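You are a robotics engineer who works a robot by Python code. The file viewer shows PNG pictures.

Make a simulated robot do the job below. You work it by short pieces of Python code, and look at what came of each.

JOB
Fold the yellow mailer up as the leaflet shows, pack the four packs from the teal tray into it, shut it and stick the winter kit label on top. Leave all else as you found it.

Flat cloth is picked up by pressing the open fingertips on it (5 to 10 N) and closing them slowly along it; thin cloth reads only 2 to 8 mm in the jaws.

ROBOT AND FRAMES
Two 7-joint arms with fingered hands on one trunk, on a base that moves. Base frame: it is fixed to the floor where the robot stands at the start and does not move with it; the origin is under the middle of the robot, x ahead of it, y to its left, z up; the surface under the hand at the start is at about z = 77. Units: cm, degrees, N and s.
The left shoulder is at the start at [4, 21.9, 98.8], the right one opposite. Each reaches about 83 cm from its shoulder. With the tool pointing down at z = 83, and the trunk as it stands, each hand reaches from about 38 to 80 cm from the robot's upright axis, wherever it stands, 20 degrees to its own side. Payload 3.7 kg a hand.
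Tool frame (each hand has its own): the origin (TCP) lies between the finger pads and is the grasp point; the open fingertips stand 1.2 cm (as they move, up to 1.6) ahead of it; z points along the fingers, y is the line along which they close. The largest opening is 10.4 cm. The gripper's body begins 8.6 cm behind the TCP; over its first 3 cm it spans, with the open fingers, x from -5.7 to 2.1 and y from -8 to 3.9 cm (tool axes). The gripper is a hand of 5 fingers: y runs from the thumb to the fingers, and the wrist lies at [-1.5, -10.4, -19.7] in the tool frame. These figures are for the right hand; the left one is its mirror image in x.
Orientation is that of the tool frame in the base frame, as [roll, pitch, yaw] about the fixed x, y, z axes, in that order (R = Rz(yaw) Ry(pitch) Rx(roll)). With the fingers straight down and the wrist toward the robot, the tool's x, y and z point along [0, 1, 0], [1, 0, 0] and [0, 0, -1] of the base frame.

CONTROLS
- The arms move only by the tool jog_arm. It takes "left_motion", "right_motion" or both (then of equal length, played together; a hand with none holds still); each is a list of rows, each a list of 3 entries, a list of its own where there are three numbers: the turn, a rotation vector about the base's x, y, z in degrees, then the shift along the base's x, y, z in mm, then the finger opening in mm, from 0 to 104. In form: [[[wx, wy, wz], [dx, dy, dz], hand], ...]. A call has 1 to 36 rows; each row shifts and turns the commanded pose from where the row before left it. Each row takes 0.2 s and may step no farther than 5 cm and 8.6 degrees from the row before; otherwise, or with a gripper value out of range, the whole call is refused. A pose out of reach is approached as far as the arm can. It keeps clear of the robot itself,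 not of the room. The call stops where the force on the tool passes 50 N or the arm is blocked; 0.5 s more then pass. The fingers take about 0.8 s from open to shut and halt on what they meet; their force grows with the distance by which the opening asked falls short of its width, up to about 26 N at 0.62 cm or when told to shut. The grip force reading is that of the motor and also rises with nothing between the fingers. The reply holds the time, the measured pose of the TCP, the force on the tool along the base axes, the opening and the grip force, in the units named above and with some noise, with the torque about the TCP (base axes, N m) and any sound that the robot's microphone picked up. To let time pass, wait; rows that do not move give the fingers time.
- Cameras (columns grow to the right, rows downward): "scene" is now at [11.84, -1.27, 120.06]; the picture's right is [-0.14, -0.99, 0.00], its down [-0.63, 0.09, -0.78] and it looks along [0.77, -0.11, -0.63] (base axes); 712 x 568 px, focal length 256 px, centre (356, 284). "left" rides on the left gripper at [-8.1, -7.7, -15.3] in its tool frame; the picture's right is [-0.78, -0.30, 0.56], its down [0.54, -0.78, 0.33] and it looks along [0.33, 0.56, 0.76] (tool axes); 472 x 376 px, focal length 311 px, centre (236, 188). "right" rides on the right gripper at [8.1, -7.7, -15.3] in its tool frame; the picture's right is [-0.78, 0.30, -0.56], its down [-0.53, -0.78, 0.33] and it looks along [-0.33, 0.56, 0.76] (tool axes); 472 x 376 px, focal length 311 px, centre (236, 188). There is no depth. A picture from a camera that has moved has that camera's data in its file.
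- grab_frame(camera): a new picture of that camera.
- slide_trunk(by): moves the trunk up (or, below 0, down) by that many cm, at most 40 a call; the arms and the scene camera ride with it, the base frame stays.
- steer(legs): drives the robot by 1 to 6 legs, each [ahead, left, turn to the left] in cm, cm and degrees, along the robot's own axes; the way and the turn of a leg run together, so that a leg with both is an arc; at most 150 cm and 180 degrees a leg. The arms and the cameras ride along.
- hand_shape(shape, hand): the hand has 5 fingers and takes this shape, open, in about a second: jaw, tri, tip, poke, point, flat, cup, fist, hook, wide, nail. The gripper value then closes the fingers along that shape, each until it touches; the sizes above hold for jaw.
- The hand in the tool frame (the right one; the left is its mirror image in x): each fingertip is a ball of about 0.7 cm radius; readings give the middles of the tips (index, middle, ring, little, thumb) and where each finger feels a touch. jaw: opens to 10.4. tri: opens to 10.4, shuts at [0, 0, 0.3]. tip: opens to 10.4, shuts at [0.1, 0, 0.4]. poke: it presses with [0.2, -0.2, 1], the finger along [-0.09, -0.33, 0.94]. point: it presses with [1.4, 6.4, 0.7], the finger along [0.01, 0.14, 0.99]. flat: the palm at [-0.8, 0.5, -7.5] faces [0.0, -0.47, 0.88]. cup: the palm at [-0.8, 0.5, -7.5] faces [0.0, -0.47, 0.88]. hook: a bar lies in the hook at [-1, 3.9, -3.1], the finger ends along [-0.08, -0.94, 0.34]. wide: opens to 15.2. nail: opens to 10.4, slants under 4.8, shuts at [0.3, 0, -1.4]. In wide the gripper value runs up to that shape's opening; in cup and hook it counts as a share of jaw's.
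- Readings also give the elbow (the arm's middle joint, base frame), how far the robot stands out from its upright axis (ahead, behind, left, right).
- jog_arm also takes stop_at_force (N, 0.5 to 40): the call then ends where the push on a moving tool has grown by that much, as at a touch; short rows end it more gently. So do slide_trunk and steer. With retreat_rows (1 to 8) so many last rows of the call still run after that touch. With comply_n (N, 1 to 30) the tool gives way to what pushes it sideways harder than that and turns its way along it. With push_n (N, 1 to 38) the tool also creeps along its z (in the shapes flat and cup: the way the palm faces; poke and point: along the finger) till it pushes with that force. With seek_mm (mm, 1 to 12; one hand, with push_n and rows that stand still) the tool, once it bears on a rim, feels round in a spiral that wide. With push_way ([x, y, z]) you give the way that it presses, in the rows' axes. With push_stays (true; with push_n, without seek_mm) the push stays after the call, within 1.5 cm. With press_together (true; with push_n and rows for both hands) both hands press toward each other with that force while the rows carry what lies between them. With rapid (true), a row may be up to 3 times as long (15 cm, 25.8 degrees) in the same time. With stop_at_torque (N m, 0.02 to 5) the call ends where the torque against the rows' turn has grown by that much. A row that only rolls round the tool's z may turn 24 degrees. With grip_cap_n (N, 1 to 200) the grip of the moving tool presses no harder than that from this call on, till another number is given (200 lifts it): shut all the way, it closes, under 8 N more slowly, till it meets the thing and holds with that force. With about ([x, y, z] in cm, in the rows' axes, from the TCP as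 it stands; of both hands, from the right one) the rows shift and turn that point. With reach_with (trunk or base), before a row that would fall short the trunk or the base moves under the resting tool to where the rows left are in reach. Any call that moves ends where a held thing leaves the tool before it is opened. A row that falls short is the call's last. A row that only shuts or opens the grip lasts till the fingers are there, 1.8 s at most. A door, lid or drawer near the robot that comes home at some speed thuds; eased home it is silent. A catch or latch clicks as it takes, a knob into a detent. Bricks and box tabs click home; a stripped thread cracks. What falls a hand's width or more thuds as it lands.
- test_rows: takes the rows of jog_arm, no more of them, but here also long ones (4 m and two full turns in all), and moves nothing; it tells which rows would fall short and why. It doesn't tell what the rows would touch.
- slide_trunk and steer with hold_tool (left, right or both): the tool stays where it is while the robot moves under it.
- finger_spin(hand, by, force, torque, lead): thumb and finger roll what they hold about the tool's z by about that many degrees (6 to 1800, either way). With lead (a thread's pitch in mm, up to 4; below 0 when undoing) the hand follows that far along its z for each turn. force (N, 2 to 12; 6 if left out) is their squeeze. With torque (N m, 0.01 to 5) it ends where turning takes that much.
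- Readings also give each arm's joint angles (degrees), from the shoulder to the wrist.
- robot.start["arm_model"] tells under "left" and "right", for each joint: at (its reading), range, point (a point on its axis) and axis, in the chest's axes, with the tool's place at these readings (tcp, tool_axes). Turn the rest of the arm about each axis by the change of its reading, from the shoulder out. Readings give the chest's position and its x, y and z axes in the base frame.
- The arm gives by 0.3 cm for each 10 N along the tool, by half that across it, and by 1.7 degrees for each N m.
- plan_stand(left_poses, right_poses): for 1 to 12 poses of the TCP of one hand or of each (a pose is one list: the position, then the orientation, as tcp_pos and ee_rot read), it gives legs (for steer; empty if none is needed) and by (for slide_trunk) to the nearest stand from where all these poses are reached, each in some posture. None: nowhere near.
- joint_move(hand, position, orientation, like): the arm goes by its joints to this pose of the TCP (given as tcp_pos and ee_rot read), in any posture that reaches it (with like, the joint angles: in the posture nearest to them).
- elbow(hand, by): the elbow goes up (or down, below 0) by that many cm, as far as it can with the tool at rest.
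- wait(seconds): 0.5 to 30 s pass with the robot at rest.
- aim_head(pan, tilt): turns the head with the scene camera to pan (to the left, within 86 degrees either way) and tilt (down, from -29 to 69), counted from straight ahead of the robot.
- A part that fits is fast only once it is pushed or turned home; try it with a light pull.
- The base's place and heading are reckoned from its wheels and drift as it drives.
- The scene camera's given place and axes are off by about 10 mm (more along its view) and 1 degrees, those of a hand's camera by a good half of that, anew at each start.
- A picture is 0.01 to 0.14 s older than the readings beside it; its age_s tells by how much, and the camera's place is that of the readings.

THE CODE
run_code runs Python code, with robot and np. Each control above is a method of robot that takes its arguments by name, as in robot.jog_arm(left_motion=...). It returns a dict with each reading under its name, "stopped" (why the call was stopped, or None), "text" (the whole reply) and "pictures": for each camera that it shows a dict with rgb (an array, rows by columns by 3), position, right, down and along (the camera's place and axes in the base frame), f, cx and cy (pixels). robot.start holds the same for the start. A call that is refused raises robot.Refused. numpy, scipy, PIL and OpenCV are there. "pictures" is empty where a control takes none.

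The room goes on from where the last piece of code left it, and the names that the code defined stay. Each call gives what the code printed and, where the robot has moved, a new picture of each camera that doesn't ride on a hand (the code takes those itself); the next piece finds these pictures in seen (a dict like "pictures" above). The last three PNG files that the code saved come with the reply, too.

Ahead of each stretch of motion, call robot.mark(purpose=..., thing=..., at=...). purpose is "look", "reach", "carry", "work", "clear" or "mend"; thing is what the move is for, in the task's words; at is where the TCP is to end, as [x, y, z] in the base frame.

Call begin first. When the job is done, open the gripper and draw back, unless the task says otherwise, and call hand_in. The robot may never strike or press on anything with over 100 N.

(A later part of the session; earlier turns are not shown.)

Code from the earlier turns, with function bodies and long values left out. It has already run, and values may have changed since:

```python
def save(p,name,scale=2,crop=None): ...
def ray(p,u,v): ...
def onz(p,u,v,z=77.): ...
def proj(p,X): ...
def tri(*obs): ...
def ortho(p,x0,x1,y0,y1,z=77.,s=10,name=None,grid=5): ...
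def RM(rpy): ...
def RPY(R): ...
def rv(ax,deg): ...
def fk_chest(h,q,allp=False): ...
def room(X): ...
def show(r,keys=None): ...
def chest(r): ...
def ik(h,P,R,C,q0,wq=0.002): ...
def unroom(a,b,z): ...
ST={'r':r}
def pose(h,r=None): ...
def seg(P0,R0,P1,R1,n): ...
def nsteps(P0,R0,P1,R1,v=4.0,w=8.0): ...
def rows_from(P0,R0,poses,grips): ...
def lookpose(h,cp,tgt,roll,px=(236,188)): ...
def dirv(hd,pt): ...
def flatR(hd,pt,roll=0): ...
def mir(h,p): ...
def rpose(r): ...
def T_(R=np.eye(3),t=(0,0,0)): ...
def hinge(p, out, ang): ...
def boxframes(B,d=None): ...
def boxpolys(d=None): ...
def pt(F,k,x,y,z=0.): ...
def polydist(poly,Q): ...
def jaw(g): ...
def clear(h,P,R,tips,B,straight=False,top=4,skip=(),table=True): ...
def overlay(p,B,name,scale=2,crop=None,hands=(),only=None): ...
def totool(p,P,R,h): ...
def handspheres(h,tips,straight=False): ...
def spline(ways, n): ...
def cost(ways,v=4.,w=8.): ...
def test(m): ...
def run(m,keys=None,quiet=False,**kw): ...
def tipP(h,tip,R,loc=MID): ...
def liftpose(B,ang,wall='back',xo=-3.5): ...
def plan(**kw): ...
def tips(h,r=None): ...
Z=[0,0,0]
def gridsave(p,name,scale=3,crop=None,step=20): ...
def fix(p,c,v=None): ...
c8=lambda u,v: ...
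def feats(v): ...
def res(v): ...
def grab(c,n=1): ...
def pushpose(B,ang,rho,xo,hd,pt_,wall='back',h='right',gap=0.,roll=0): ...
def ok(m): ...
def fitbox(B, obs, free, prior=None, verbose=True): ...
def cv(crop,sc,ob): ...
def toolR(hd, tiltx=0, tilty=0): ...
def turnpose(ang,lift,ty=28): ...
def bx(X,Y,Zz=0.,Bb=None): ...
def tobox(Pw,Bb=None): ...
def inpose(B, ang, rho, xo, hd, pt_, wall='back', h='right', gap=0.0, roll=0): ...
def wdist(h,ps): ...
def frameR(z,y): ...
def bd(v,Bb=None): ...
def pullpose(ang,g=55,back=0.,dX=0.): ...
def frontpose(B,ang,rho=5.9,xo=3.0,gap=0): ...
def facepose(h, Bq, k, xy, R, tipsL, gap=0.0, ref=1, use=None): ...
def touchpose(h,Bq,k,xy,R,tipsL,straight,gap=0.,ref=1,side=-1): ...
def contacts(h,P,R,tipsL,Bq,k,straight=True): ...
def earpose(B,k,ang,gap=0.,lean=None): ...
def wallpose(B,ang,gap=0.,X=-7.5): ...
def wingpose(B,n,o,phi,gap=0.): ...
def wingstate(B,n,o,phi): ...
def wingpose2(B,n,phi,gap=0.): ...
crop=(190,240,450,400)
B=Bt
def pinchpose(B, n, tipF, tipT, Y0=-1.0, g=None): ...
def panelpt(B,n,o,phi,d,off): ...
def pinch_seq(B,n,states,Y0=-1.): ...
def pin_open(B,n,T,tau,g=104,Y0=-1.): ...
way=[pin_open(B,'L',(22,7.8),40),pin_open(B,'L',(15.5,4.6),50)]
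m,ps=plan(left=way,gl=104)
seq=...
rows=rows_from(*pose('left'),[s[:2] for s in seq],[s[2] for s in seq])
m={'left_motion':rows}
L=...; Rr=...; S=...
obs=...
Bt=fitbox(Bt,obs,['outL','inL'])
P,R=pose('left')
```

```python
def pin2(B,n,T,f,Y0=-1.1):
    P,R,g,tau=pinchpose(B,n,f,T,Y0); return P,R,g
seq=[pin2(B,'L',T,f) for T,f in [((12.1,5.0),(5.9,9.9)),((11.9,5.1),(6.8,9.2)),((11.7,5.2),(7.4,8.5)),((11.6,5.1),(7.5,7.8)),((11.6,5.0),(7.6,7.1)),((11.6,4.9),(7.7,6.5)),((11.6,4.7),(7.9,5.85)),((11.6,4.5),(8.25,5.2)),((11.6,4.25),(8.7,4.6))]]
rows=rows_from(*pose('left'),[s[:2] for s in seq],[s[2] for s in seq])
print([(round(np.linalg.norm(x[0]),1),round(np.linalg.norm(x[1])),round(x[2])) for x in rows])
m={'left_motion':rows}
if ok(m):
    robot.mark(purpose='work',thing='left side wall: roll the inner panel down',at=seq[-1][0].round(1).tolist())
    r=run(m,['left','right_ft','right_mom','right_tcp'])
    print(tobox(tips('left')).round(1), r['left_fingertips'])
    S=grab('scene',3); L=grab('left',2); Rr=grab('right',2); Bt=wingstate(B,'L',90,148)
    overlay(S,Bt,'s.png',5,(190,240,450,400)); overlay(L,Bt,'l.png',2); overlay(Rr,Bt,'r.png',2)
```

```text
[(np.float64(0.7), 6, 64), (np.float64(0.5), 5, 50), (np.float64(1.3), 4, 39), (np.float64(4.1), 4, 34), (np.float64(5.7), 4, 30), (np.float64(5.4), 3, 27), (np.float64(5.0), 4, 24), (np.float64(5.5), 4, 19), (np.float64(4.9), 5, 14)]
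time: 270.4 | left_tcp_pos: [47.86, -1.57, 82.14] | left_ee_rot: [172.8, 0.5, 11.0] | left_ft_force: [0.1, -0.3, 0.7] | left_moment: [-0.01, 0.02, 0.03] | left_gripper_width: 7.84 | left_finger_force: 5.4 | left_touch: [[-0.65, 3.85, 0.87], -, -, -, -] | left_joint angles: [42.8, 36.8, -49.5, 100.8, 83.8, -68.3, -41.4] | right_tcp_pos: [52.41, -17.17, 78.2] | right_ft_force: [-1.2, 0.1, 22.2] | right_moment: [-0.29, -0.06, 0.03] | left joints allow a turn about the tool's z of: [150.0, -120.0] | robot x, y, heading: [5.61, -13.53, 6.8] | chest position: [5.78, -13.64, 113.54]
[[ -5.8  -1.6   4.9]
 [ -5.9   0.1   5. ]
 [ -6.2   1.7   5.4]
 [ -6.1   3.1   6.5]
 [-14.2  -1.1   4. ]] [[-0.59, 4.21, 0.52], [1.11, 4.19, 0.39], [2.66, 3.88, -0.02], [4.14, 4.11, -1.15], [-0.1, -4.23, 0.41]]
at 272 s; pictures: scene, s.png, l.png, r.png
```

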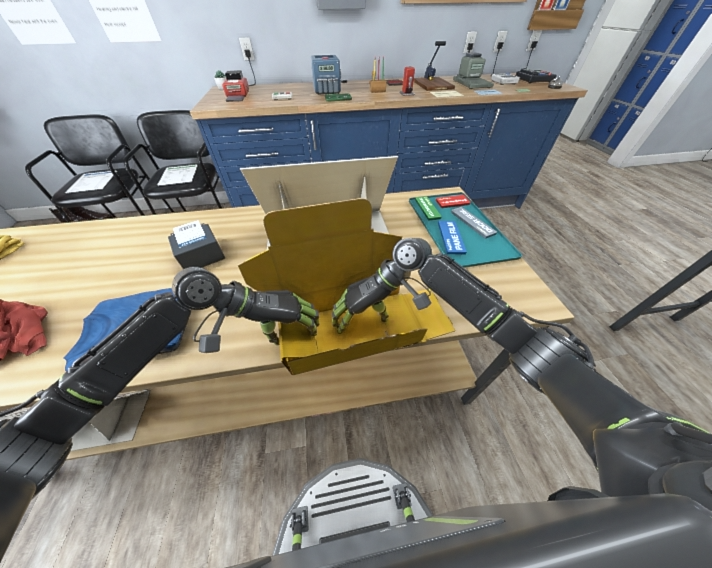

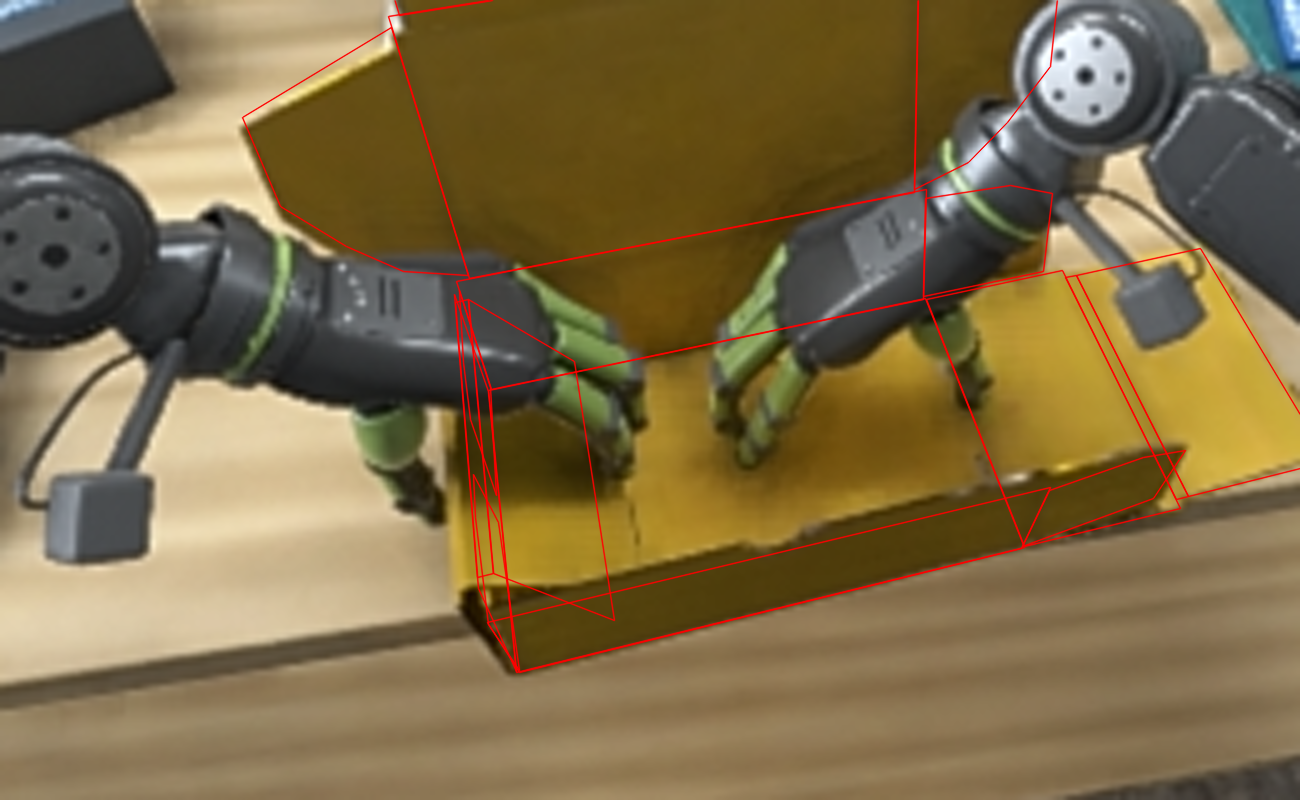

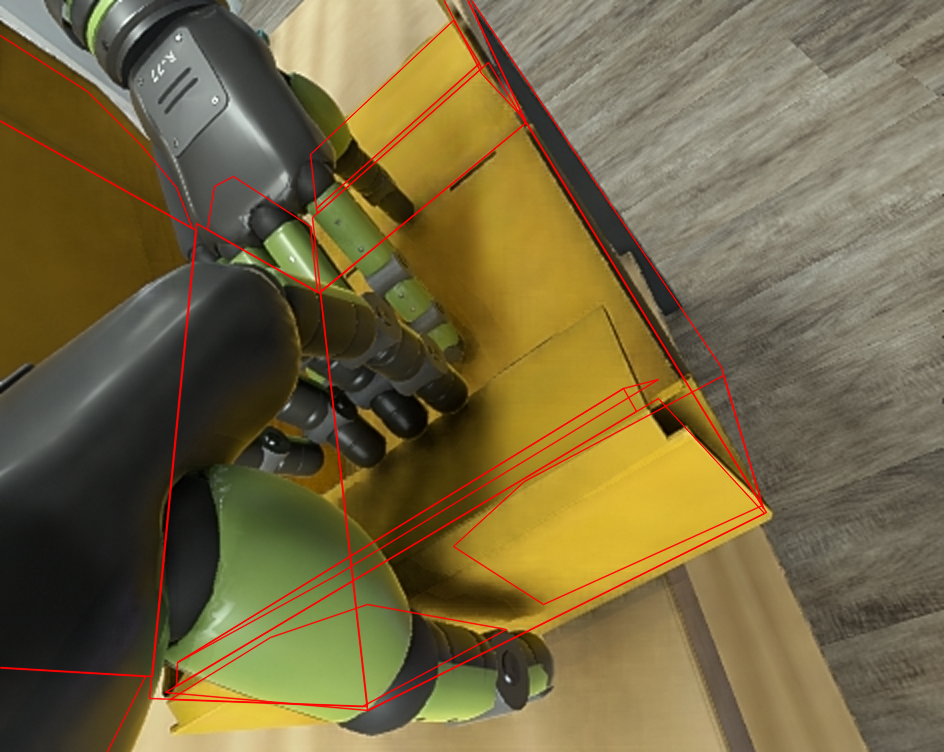

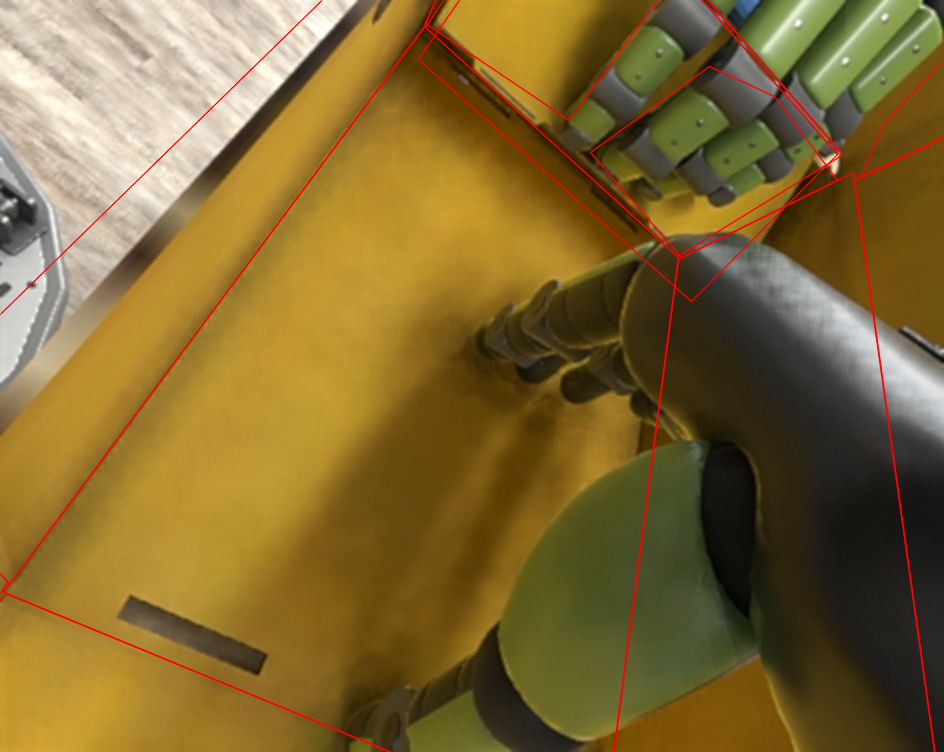

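```python
obs=[(S,cv(crop,5,{('outL',-7.75,8.05):(460,595),('base',-11.95,-7.8):(517,673)})),
     (L,cv((0,0),2,{('inL',-7.25,7.6):(605,308),('outL',-7.75,8.05):(688,428),('base',-11.95,-7.8):(770,517)}))]
Bt=fitbox(wingstate(B,'L',82,125),obs,['outL','inL'])
print(Bt['spL']+Bt['inL'])
overlay(S,Bt,'s.png',5,(190,240,450,400)); overlay(L,Bt,'l.png',2); overlay(Rr,Bt,'r.png',2)
print(r['text'])
```

```text
{'outL': 84.36, 'inL': 39.9} res [0.4 0.3 0.2 0.1 0.4 0.3 1.9 0.5 1.  1.1]
127.9
time: 270.4
left_tcp_pos: [47.86, -1.57, 82.14]
left_ee_rot: [172.8, 0.5, 11.0]
left_ft_force: [0.1, -0.3, 0.7]
left_moment: [-0.01, 0.02, 0.03]
left_gripper_width: 7.84
left_finger_force: 5.4
left_shape: jaw
left_fingertips: [[-0.59, 4.21, 0.52], [1.11, 4.19, 0.39], [2.66, 3.88, -0.02], [4.14, 4.11, -1.15], [-0.1, -4.23, 0.41]]
left_touch: [[-0.65, 3.85, 0.87], -, -, -, -]
left_joint angles: [42.8, 36.8, -49.5, 100.8, 83.8, -68.3, -41.4]
left_elbow: [24.03, 28.24, 95.14]
right_tcp_pos: [52.41, -17.17, 78.2]
right_ee_rot: [178.1, 0.4, -168.7]
right_ft_force: [-1.2, 0.1, 22.2]
right_still pressing with: 22
right_moment: [-0.29, -0.06, 0.03]
right_gripper_width: 9.45
right_finger_force: 0.1
right_shape: jaw
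right_fingertips: [[0.6, 5.74, 0.26], [-1.06, 5.86, 0.34], [-2.8, 6.02, 0.1], [-4.33, 5.62, -1.89], [-0.03, -5.9, 0.05]]
right_touch: [-, [-0.86, 6.28, 1.22], -, -, [0.38, -6.51, 0.71]]
right_joint angles: [41.1, 28.1, -42.7, 86.9, 79.0, -80.6, -58.2]
right_elbow: [33.75, -46.38, 93.0]
left joints allow a turn about the tool's z of: [150.0, -120.0]
trunk travel left (down, up): [-37.3, 9.8]
robot x, y, heading: [5.61, -13.53, 6.8]
stands out: [53.4, 36.2, 47.6, 43.5]
chest position: [5.78, -13.64, 113.54]
chest axes: [[0.9931, 0.1175, 0.0004], [-0.1175, 0.9931, -0.0005], [-0.0004, 0.0005, 1.0]]
head pan, tilt: [-10.1, 48.1]
at 272 s; pictures: s.png, l.png, r.png
```

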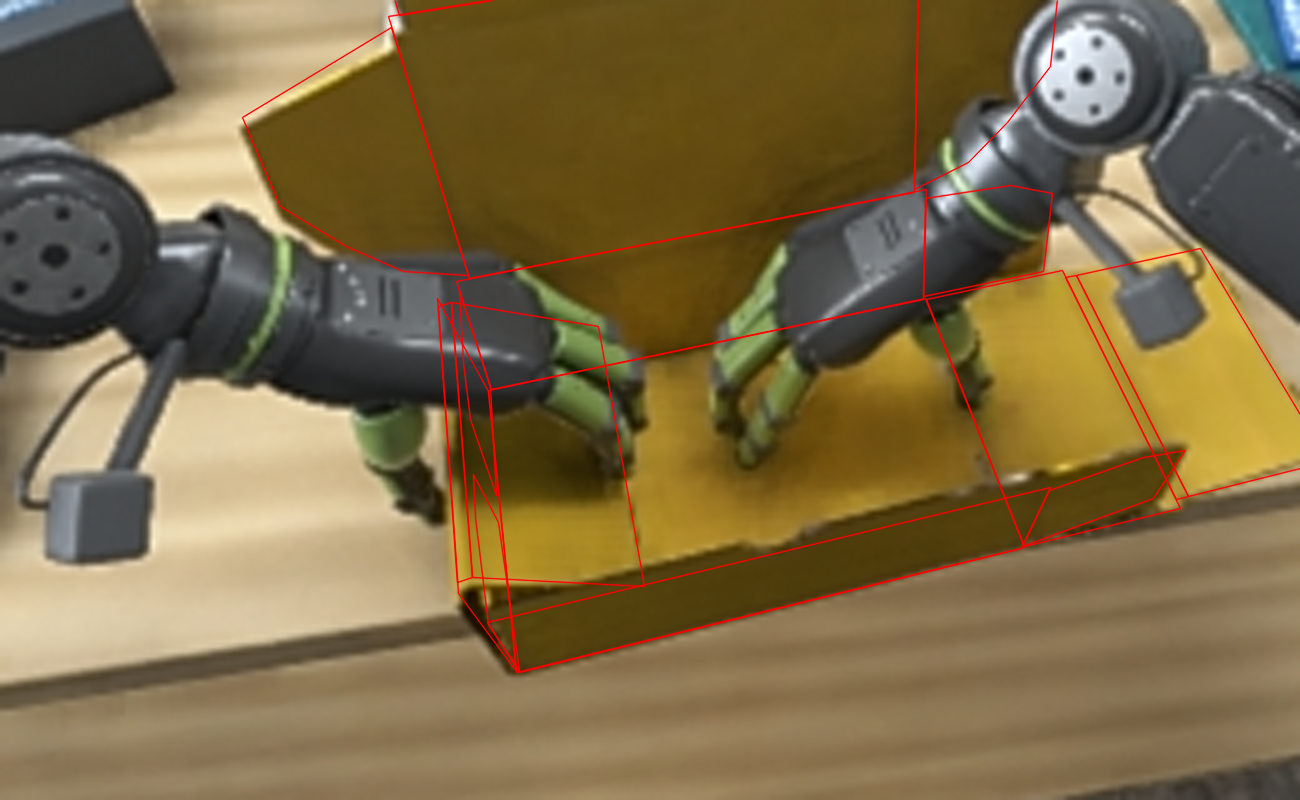

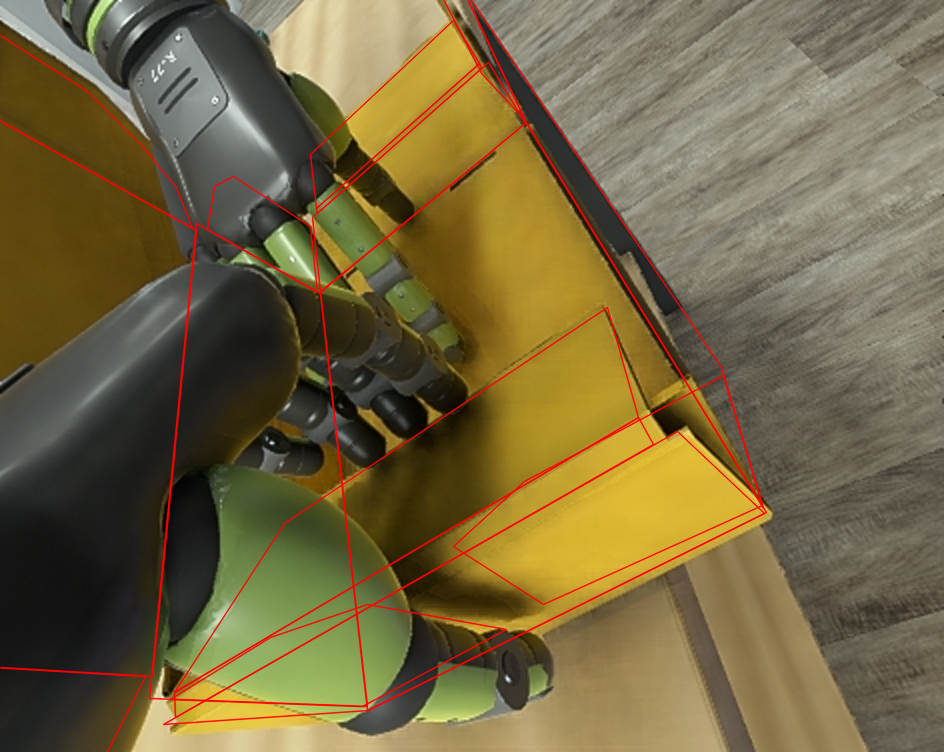

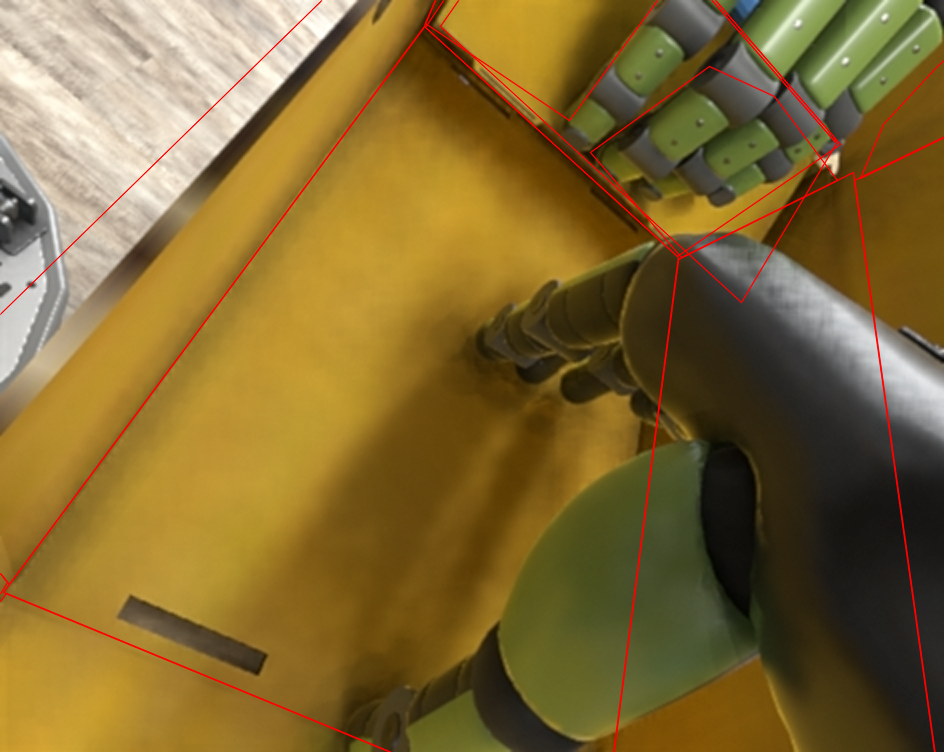

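```python
def fork(B,n,Xc,z,tau=0,Y0=-1.1):
    s=1 if n=='R' else -1
    return bx(s*Xc,Y0,z,B),toolR(B['yaw']+(180 if s>0 else 0),tau)
robot.mark(purpose='mend',thing='left side wall: narrow the jaw over the fold',at=fork(B,'L',12.1,9.4)[0].round(1).tolist())
seq=[fork(B,'L',X,z,t)+(g,) for X,z,t,g in [(10.2,6.6,10,86),(10.4,8.3,13,86),(10.9,9.3,15,65),(11.4,9.6,15,45),(11.9,9.6,14,28),(12.1,9.5,12,20),(12.1,9.5,12,20)]]
rows=rows_from(*pose('left'),[s[:2] for s in seq],[s[2] for s in seq])
for P,R,g in seq: print(clear('left',P,R,jaw(g),wingstate(B,'L',80,105),top=3))
m={'left_motion':rows}
if ok(m):
    r=run(m,['left','right_ft'])
    print(tobox(tips('left')).round(1), r['left_fingertips'])
    S=grab('scene',3); L=grab('left',2); Rr=grab('right',2); Bt=wingstate(B,'L',80,110)
    overlay(S,Bt,'s.png',5,(190,240,450,400)); overlay(L,Bt,'l.png',2); overlay(Rr,Bt,'r.png',2)
```

```text
[(-0.7, 'inL', 'ringtip'), (1.1, 'outL', 'th'), (1.1, 'spL', 'th')]
[(0.8, 'inL', 'midtip'), (1.3, 'outL', 'thtip'), (1.4, 'spL', 'th')]
[(0.6, 'outL', 'thtip'), (0.6, 'spL', 'thtip'), (1.2, 'inL', 'thtip')]
[(0.3, 'outL', 'thtip'), (0.3, 'spL', 'thtip'), (0.8, 'inL', 'thtip')]
[(0.3, 'outL', 'thtip'), (0.3, 'spL', 'thtip'), (0.6, 'inL', 'thtip')]
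[(0.2, 'outL', 'thtip'), (0.2, 'spL', 'thtip'), (0.5, 'inL', 'thtip')]
[(0.2, 'outL', 'thtip'), (0.2, 'spL', 'thtip'), (0.5, 'inL', 'thtip')]
time: 273.7 | left_tcp_pos: [47.21, 0.21, 86.56] | left_ee_rot: [167.8, -0.2, 11.3] | left_ft_force: [0.0, -0.7, -0.1] | left_moment: [-0.04, -0.02, -0.03] | left_gripper_width: 2.51 | left_finger_force: 18.3 | left_joint angles: [43.1, 42.3, -44.9, 105.0, 91.5, -68.0, -42.4] | right_ft_force: [-1.6, -1.1, 21.7] | left joints allow a turn about the tool's z of: [150.0, -110.0] | robot x, y, heading: [5.61, -13.53, 6.8] | chest position: [5.78, -13.61, 113.5]
[[-11.6  -1.9   9.5]
 [-10.6  -0.2   9.5]
 [-10.3   1.4   9.6]
 [-10.3   3.   10.9]
 [-12.8  -1.5   9.3]] [[-0.59, 0.44, -0.14], [1.06, 1.4, 0.12], [2.68, 1.67, 0.04], [4.32, 1.91, -1.15], [-0.18, -0.88, -0.14]]
at 275 s; pictures: scene, s.png, l.png, r.png
```

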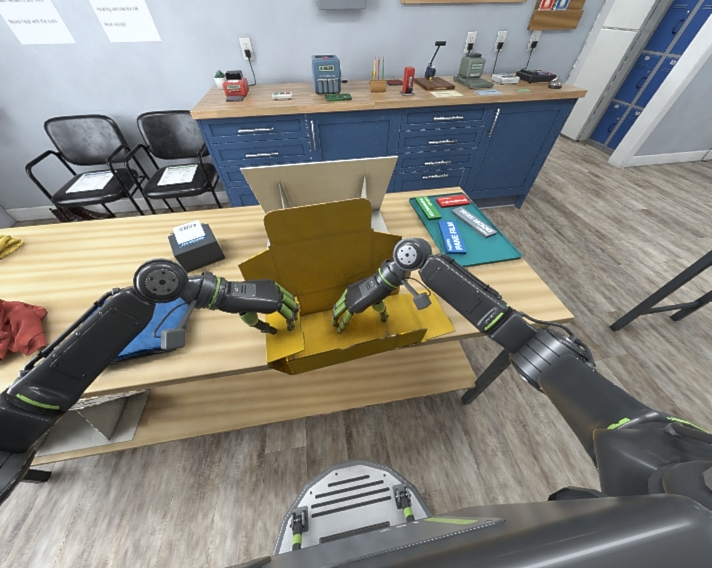

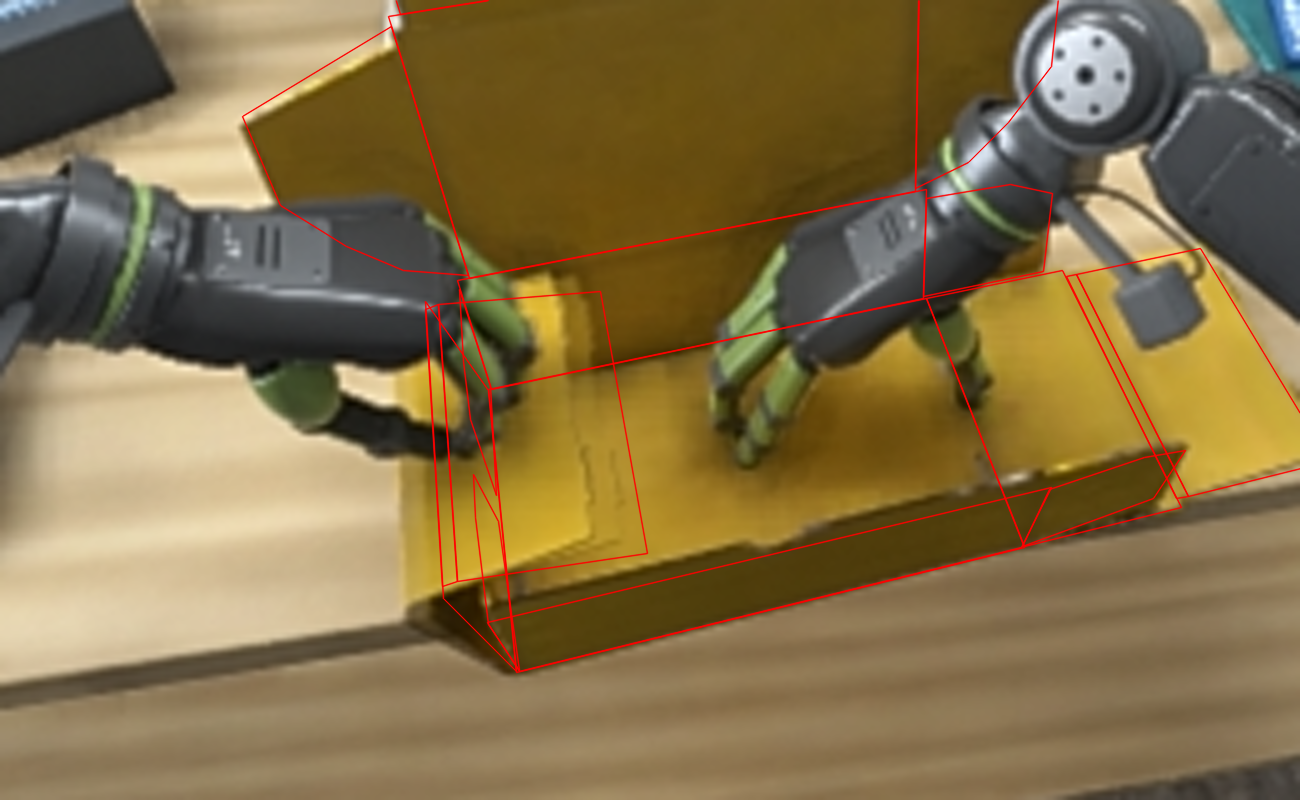

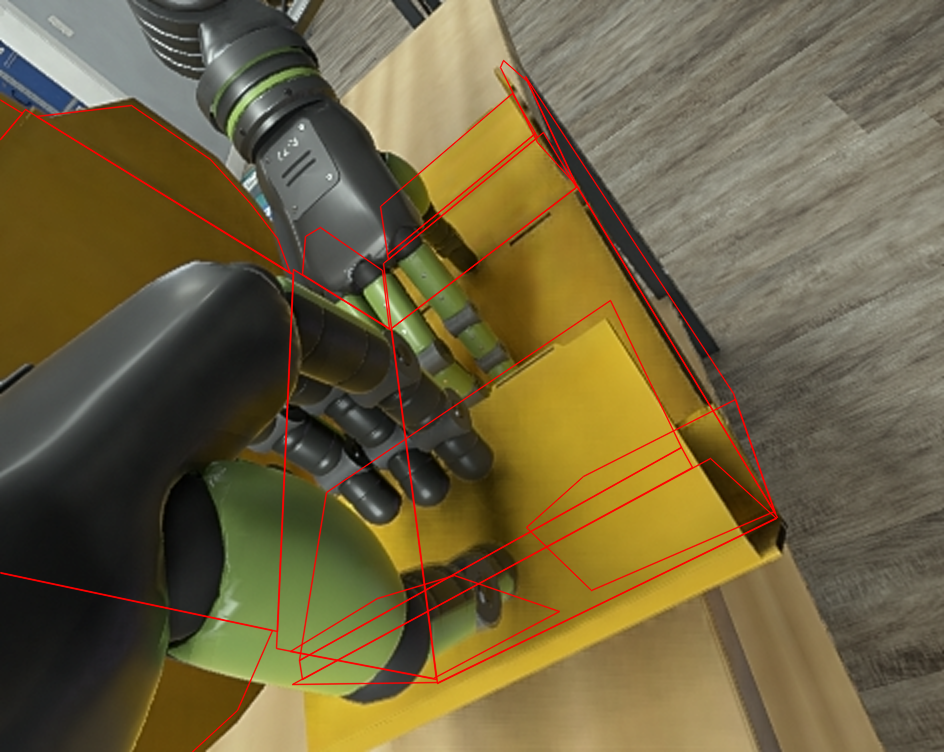

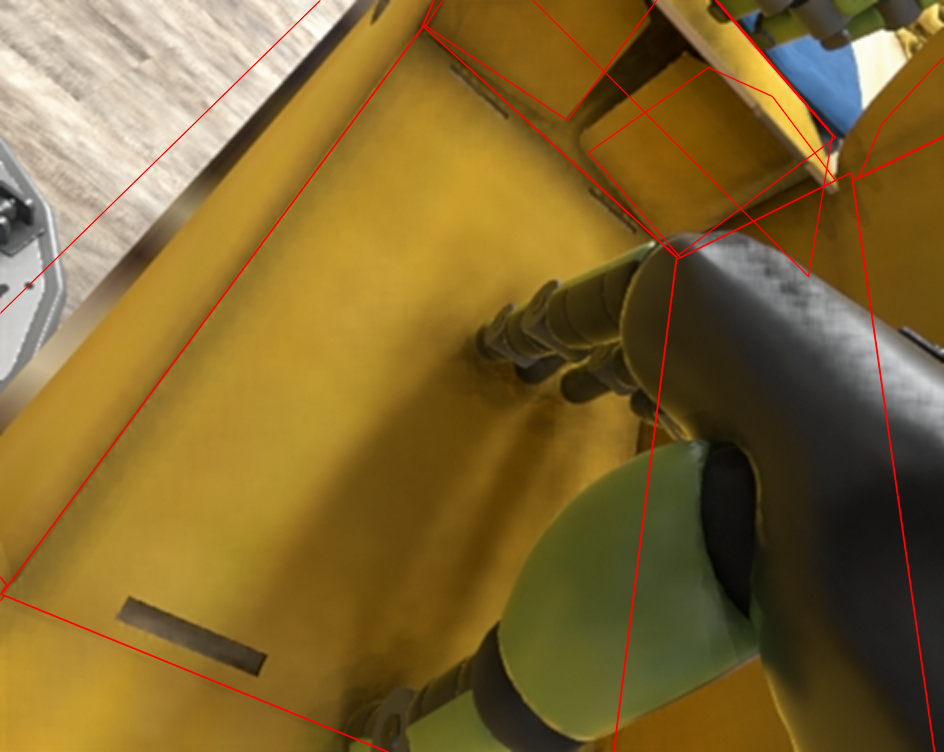

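```python
r=robot.wait(seconds=0.5); ST['r']=r; show(r,['left','right_ft']); print(tobox(tips('left')).round(1), r['left_fingertips'])
S=grab('scene',3); L=grab('left',2); Rr=grab('right',2); Bt=wingstate(B,'L',70,102)
overlay(S,Bt,'s.png',5,(190,240,450,400)); overlay(L,Bt,'l.png',2); overlay(Rr,Bt,'r.png',2)
```

```text
time: 277.4 | left_tcp_pos: [47.22, 0.19, 86.6] | left_ee_rot: [167.8, -0.2, 11.3] | left_ft_force: [1.0, -0.6, 1.8] | left_mean force: [0.16, 0.42, 1.16] | left_moment: [0.04, 0.0, -0.02] | left_gripper_width: 1.8 | left_finger_force: 0.0 | left_touch: [-, -, -, -, [-0.35, -2.1, 1.17]] | left_joint angles: [43.2, 42.2, -44.9, 105.0, 91.6, -68.0, -42.4] | right_ft_force: [-1.2, -1.1, 22.6] | robot x, y, heading: [5.61, -13.53, 6.8] | chest position: [5.77, -13.62, 113.5]
[[-10.3  -1.9   9.3]
 [-10.2  -0.2   9.4]
 [-10.2   1.5   9.6]
 [-10.4   2.9  11. ]
 [-13.6  -1.3   8.6]] [[-0.58, 1.56, 0.41], [1.12, 1.74, 0.37], [2.78, 1.78, 0.15], [4.15, 1.88, -1.23], [0.02, -1.81, 0.33]]
at 278 s; pictures: scene, s.png, l.png, r.png
```

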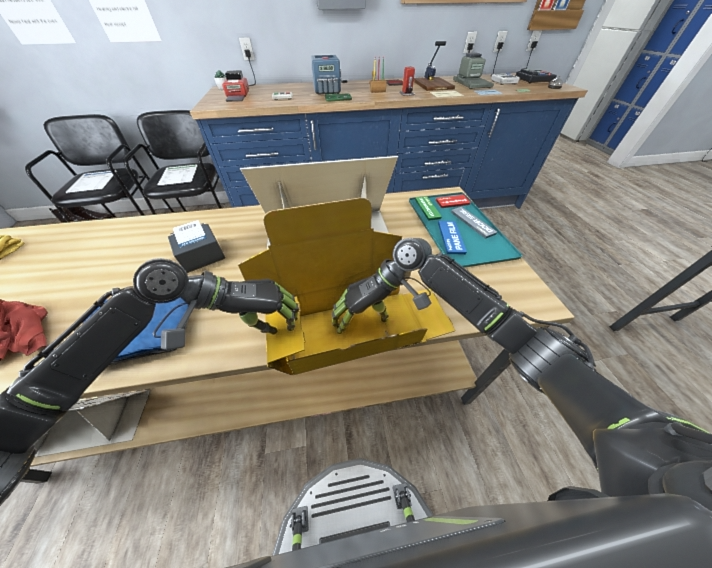

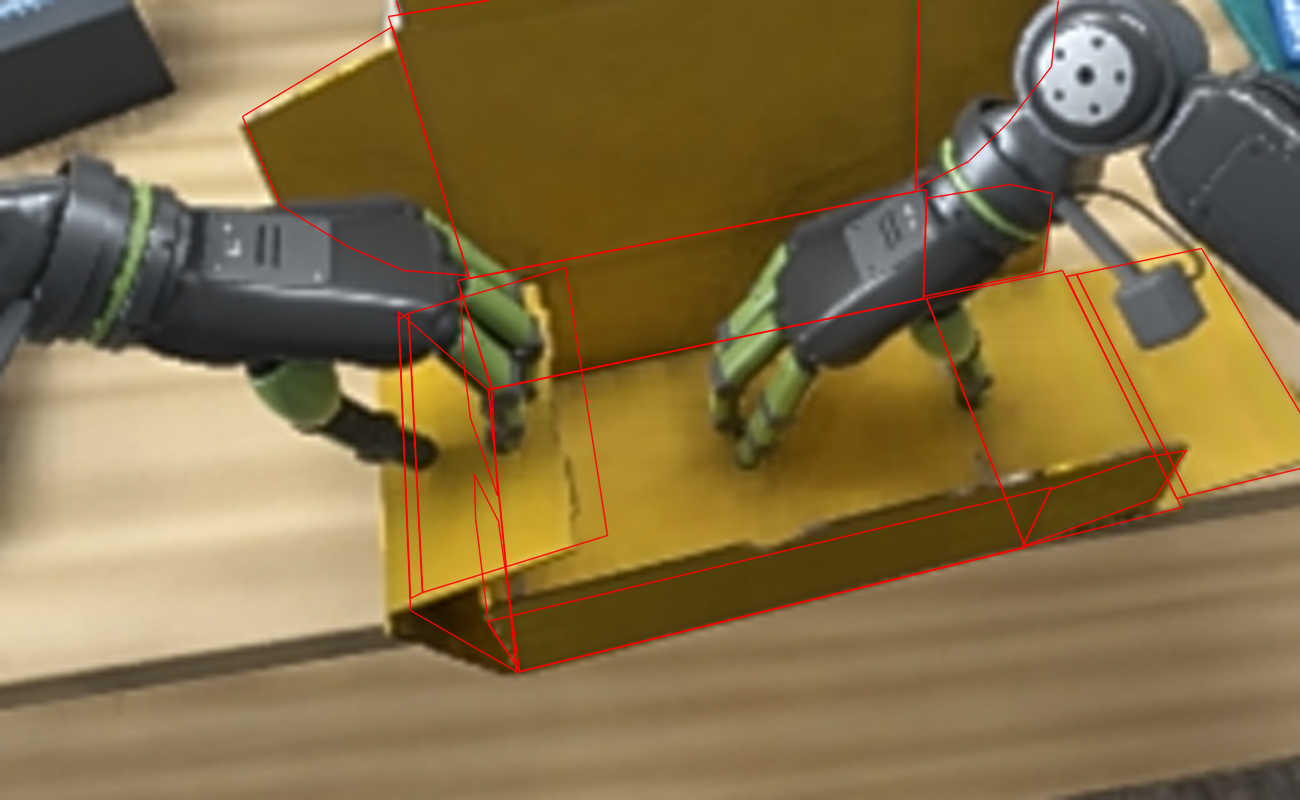

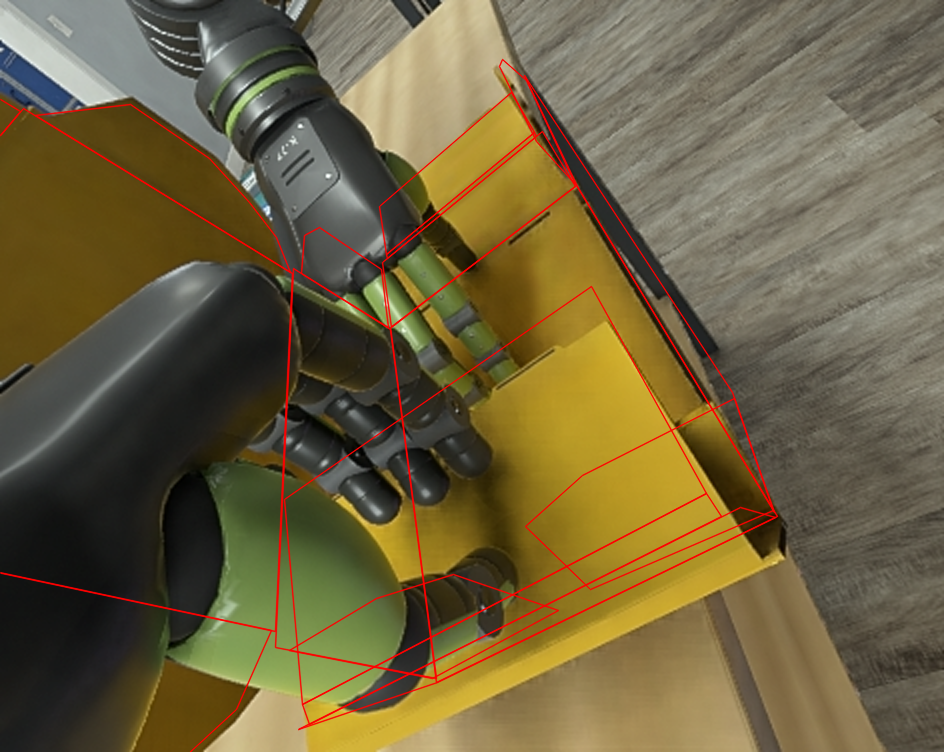

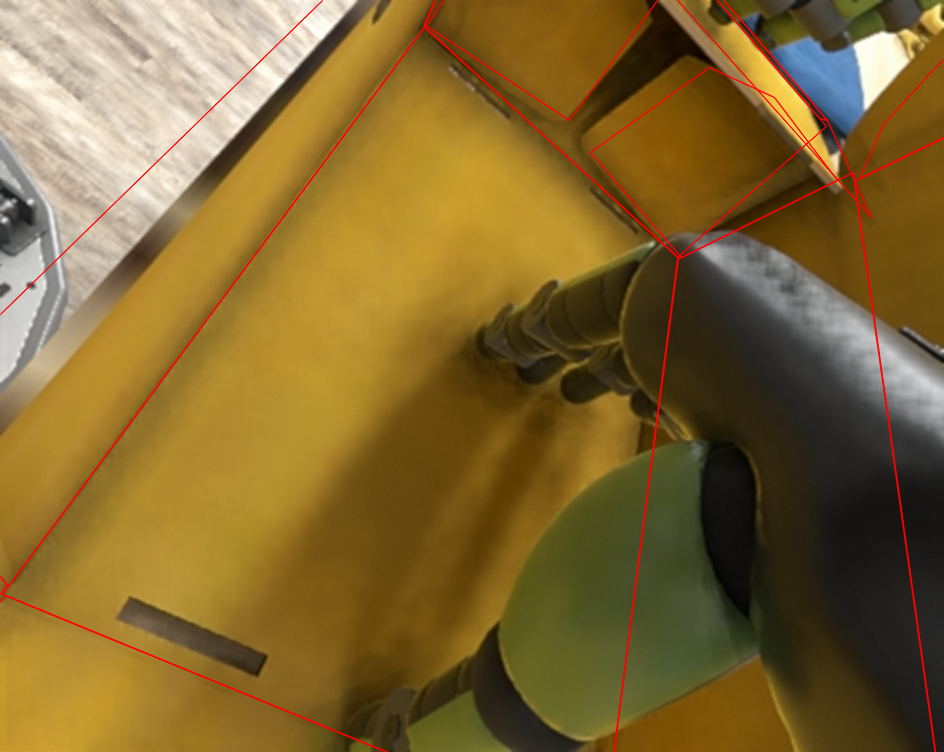

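```python
path=[((14.8,9.2),19),((16.2,8.7),26),((17.0,7.4),33),((16.7,6.3),39),((15.2,6.5),39),((13.8,6.7),36),((12.6,6.7),31),((12.45,6.4),23),((12.45,6.0),15),((12.45,5.3),8),((12.45,4.4),3),((12.45,3.3),0)]
seq=[pin_open(B,'L',T,tau,g=20,Y0=-1.1)+(20,) for T,tau in path]
rows=rows_from(*pose('left'),[s[:2] for s in seq],[s[2] for s in seq])
print(clear('left',*seq[-1][:2],jaw(20),wingstate(B,'L',90,163),top=5))
m={'left_motion':rows}
if ok(m):
    robot.mark(purpose='work',thing='left side wall: roll the inner panel down',at=seq[-1][0].round(1).tolist())
    r=run(m,['left','right_ft'])
    print(tobox(tips('left')).round(1), r['left_fingertips'])
    S=grab('scene',3); L=grab('left',2); Rr=grab('right',2); Bt=wingstate(B,'L',90,163)
    overlay(S,Bt,'s.png',5,(190,240,450,400)); overlay(L,Bt,'l.png',2); overlay(Rr,Bt,'r.png',2)
```

```text
[(-0.3, 'outL', 'thtip'), (-0.2, 'efL', 'thtip'), (-0.0, 'spL', 'th'), (0.1, 'inL', 'midtip'), (1.4, 'ebL', 'thtip')]
time: 283.6 | left_tcp_pos: [47.77, -0.69, 81.05] | left_ee_rot: [-179.6, -0.1, 11.5] | left_ft_force: [-2.1, 7.2, 3.0] | left_moment: [0.04, -0.01, 0.04] | left_gripper_width: 2.12 | left_finger_force: 10.5 | left_touch: [[-0.62, 0.8, 0.37], -, [2.78, 0.73, 0.18], -, [-0.01, -1.3, 0.18]] | left_joint angles: [47.4, 36.7, -55.7, 100.7, 79.1, -70.2, -36.5] | right_ft_force: [-0.4, -0.9, 20.9] | left joints allow a turn about the tool's z of: [150.0, -110.0] | robot x, y, heading: [5.61, -13.53, 6.9] | chest position: [5.67, -13.61, 113.67]
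[[ -9.7  -1.5   3.5]
 [ -9.6   0.2   3.5]
 [ -9.7   1.8   3.7]
 [ -9.6   3.3   4.9]
 [-12.8  -0.9   3.7]] [[-0.61, 1.29, 0.29], [1.12, 1.35, 0.3], [2.74, 1.3, 0.09], [4.16, 1.37, -1.14], [-0.03, -1.82, 0.13]]
at 285 s; pictures: scene, s.png, l.png, r.png
```

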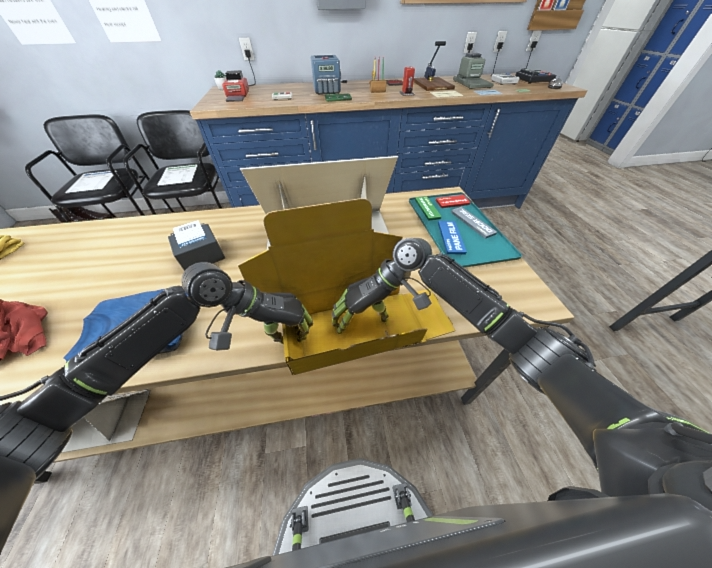

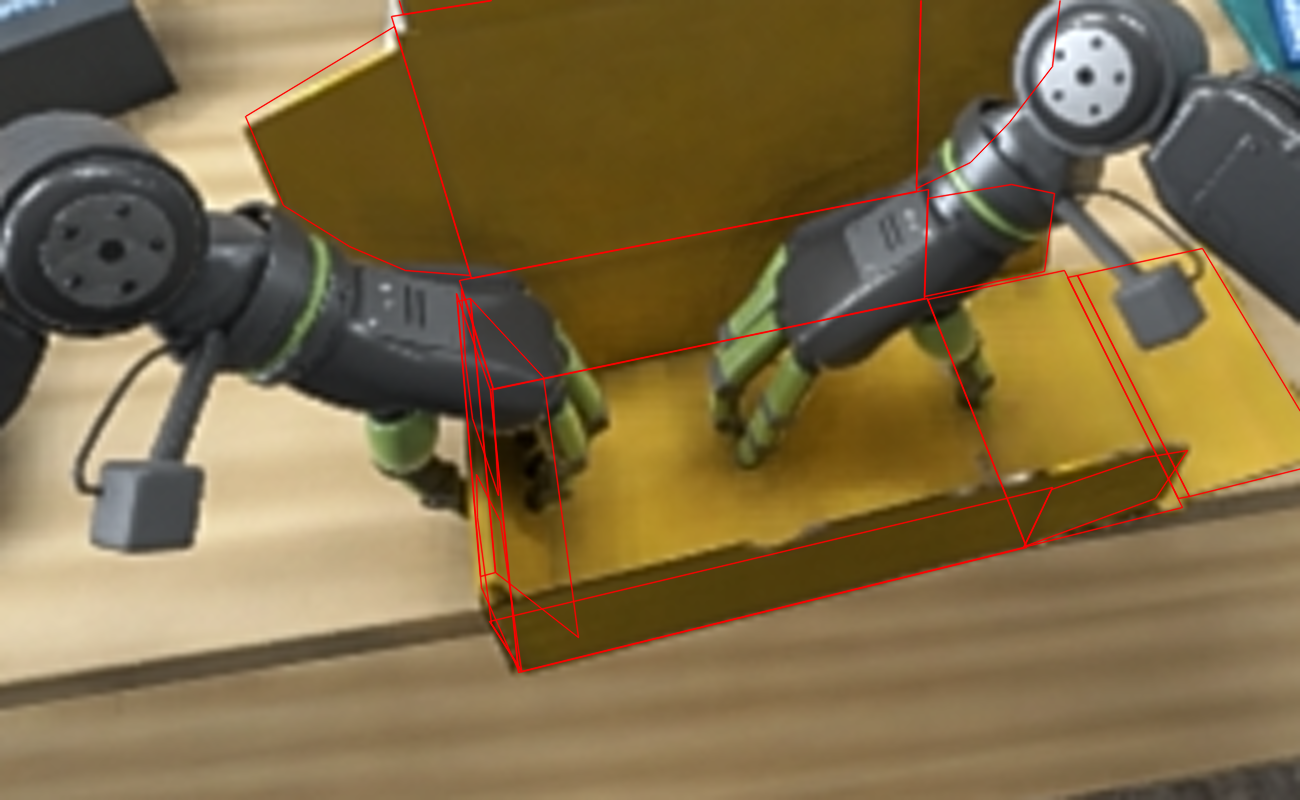

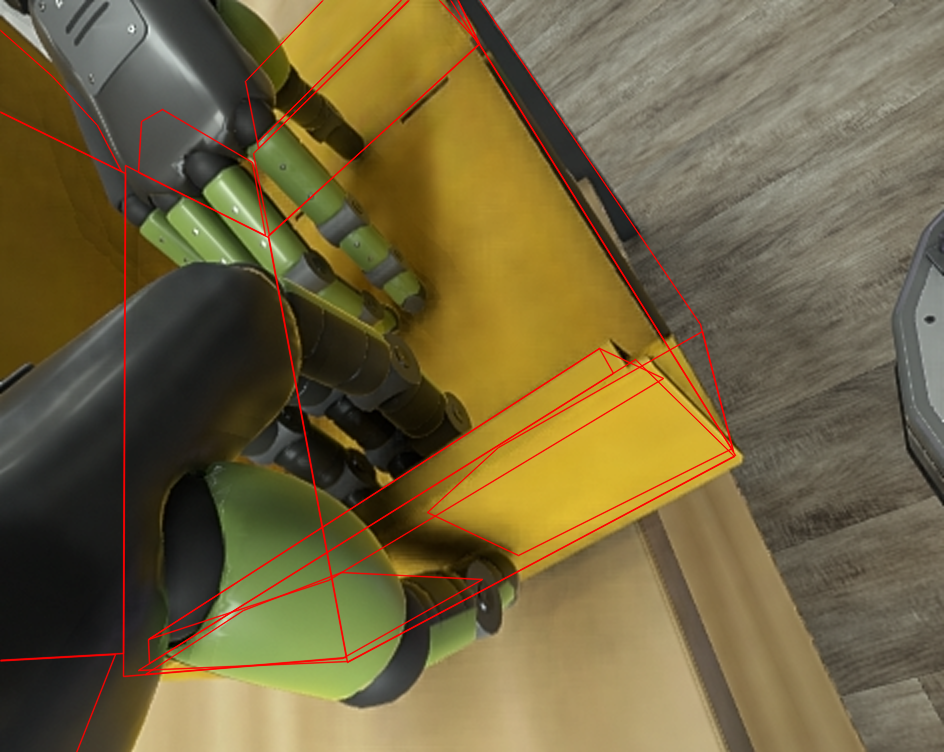

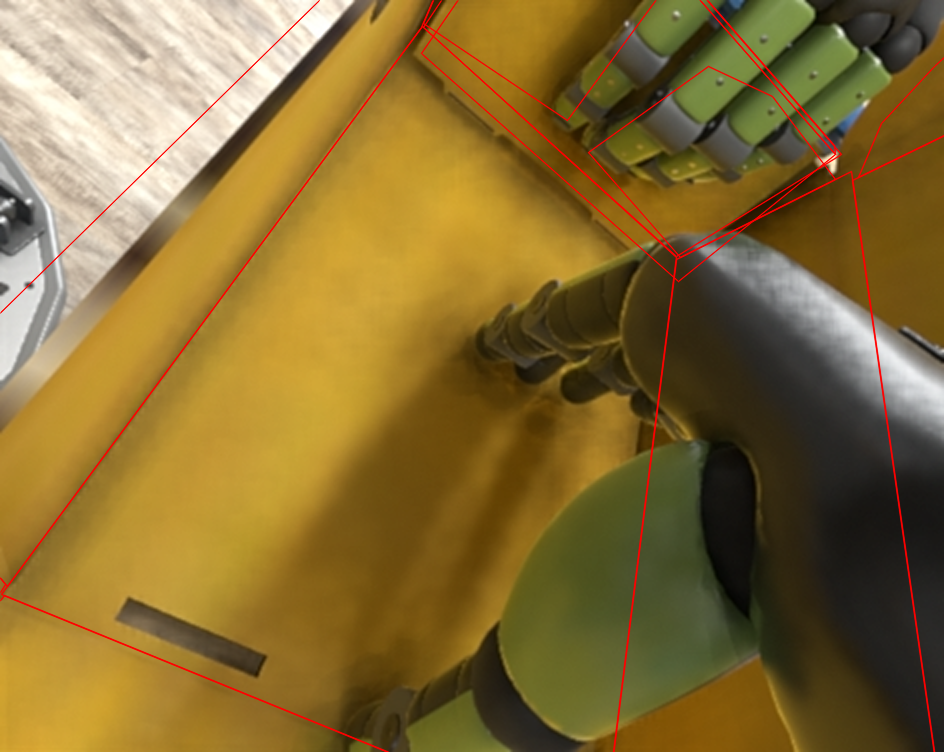

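```python
d=(bd([-1,0,0])*2.2).tolist()
m={'left_motion':[[Z,d,0],[Z,d,0],[Z,d,0],[Z,Z,0],[Z,Z,0],[Z,Z,0]]}
r=run(m,['left','right_ft'])
print(tobox(tips('left')).round(1), r['left_fingertips'])
S=grab('scene',3); L=grab('left',2); Rr=grab('right',2); Bt=wingstate(B,'L',90,180)
overlay(S,Bt,'s.png',5,(190,240,450,400)); overlay(L,Bt,'l.png',2); gridsave(Rr,'r.png',5,(180,0,440,170))
```

```text
time: 288.4 | left_tcp_pos: [47.58, -0.15, 80.75] | left_ee_rot: [-179.5, 0.3, 11.5] | left_ft_force: [0.9, 6.3, 0.2] | left_mean force: [0.22, 7.1, -0.15] | left_moment: [0.01, -0.02, 0.0] | left_gripper_width: 1.25 | left_finger_force: 26.3 | left_touch: [[-0.58, 0.44, 0.18], [1.1, 0.39, 0.02], [2.73, 0.33, -0.06], -, [0.03, -0.48, 0.07]] | left_joint angles: [46.9, 37.6, -55.3, 100.8, 79.8, -70.3, -37.1] | right_ft_force: [-1.4, -1.1, 22.9] | left joints allow a turn about the tool's z of: [150.0, -110.0] | robot x, y, heading: [5.61, -13.53, 6.8] | chest position: [5.72, -13.59, 113.67]
[[-10.7  -1.6   3.3]
 [-10.7   0.1   3.4]
 [-10.6   1.7   3.5]
 [-10.3   3.3   4.7]
 [-12.5  -0.9   3.5]] [[-0.65, 0.83, 0.23], [1.05, 0.84, 0.06], [2.72, 0.98, -0.06], [4.3, 1.2, -1.19], [0.05, -0.98, 0.04]]
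at 289 s; pictures: scene, s.png, l.png, r.png
```

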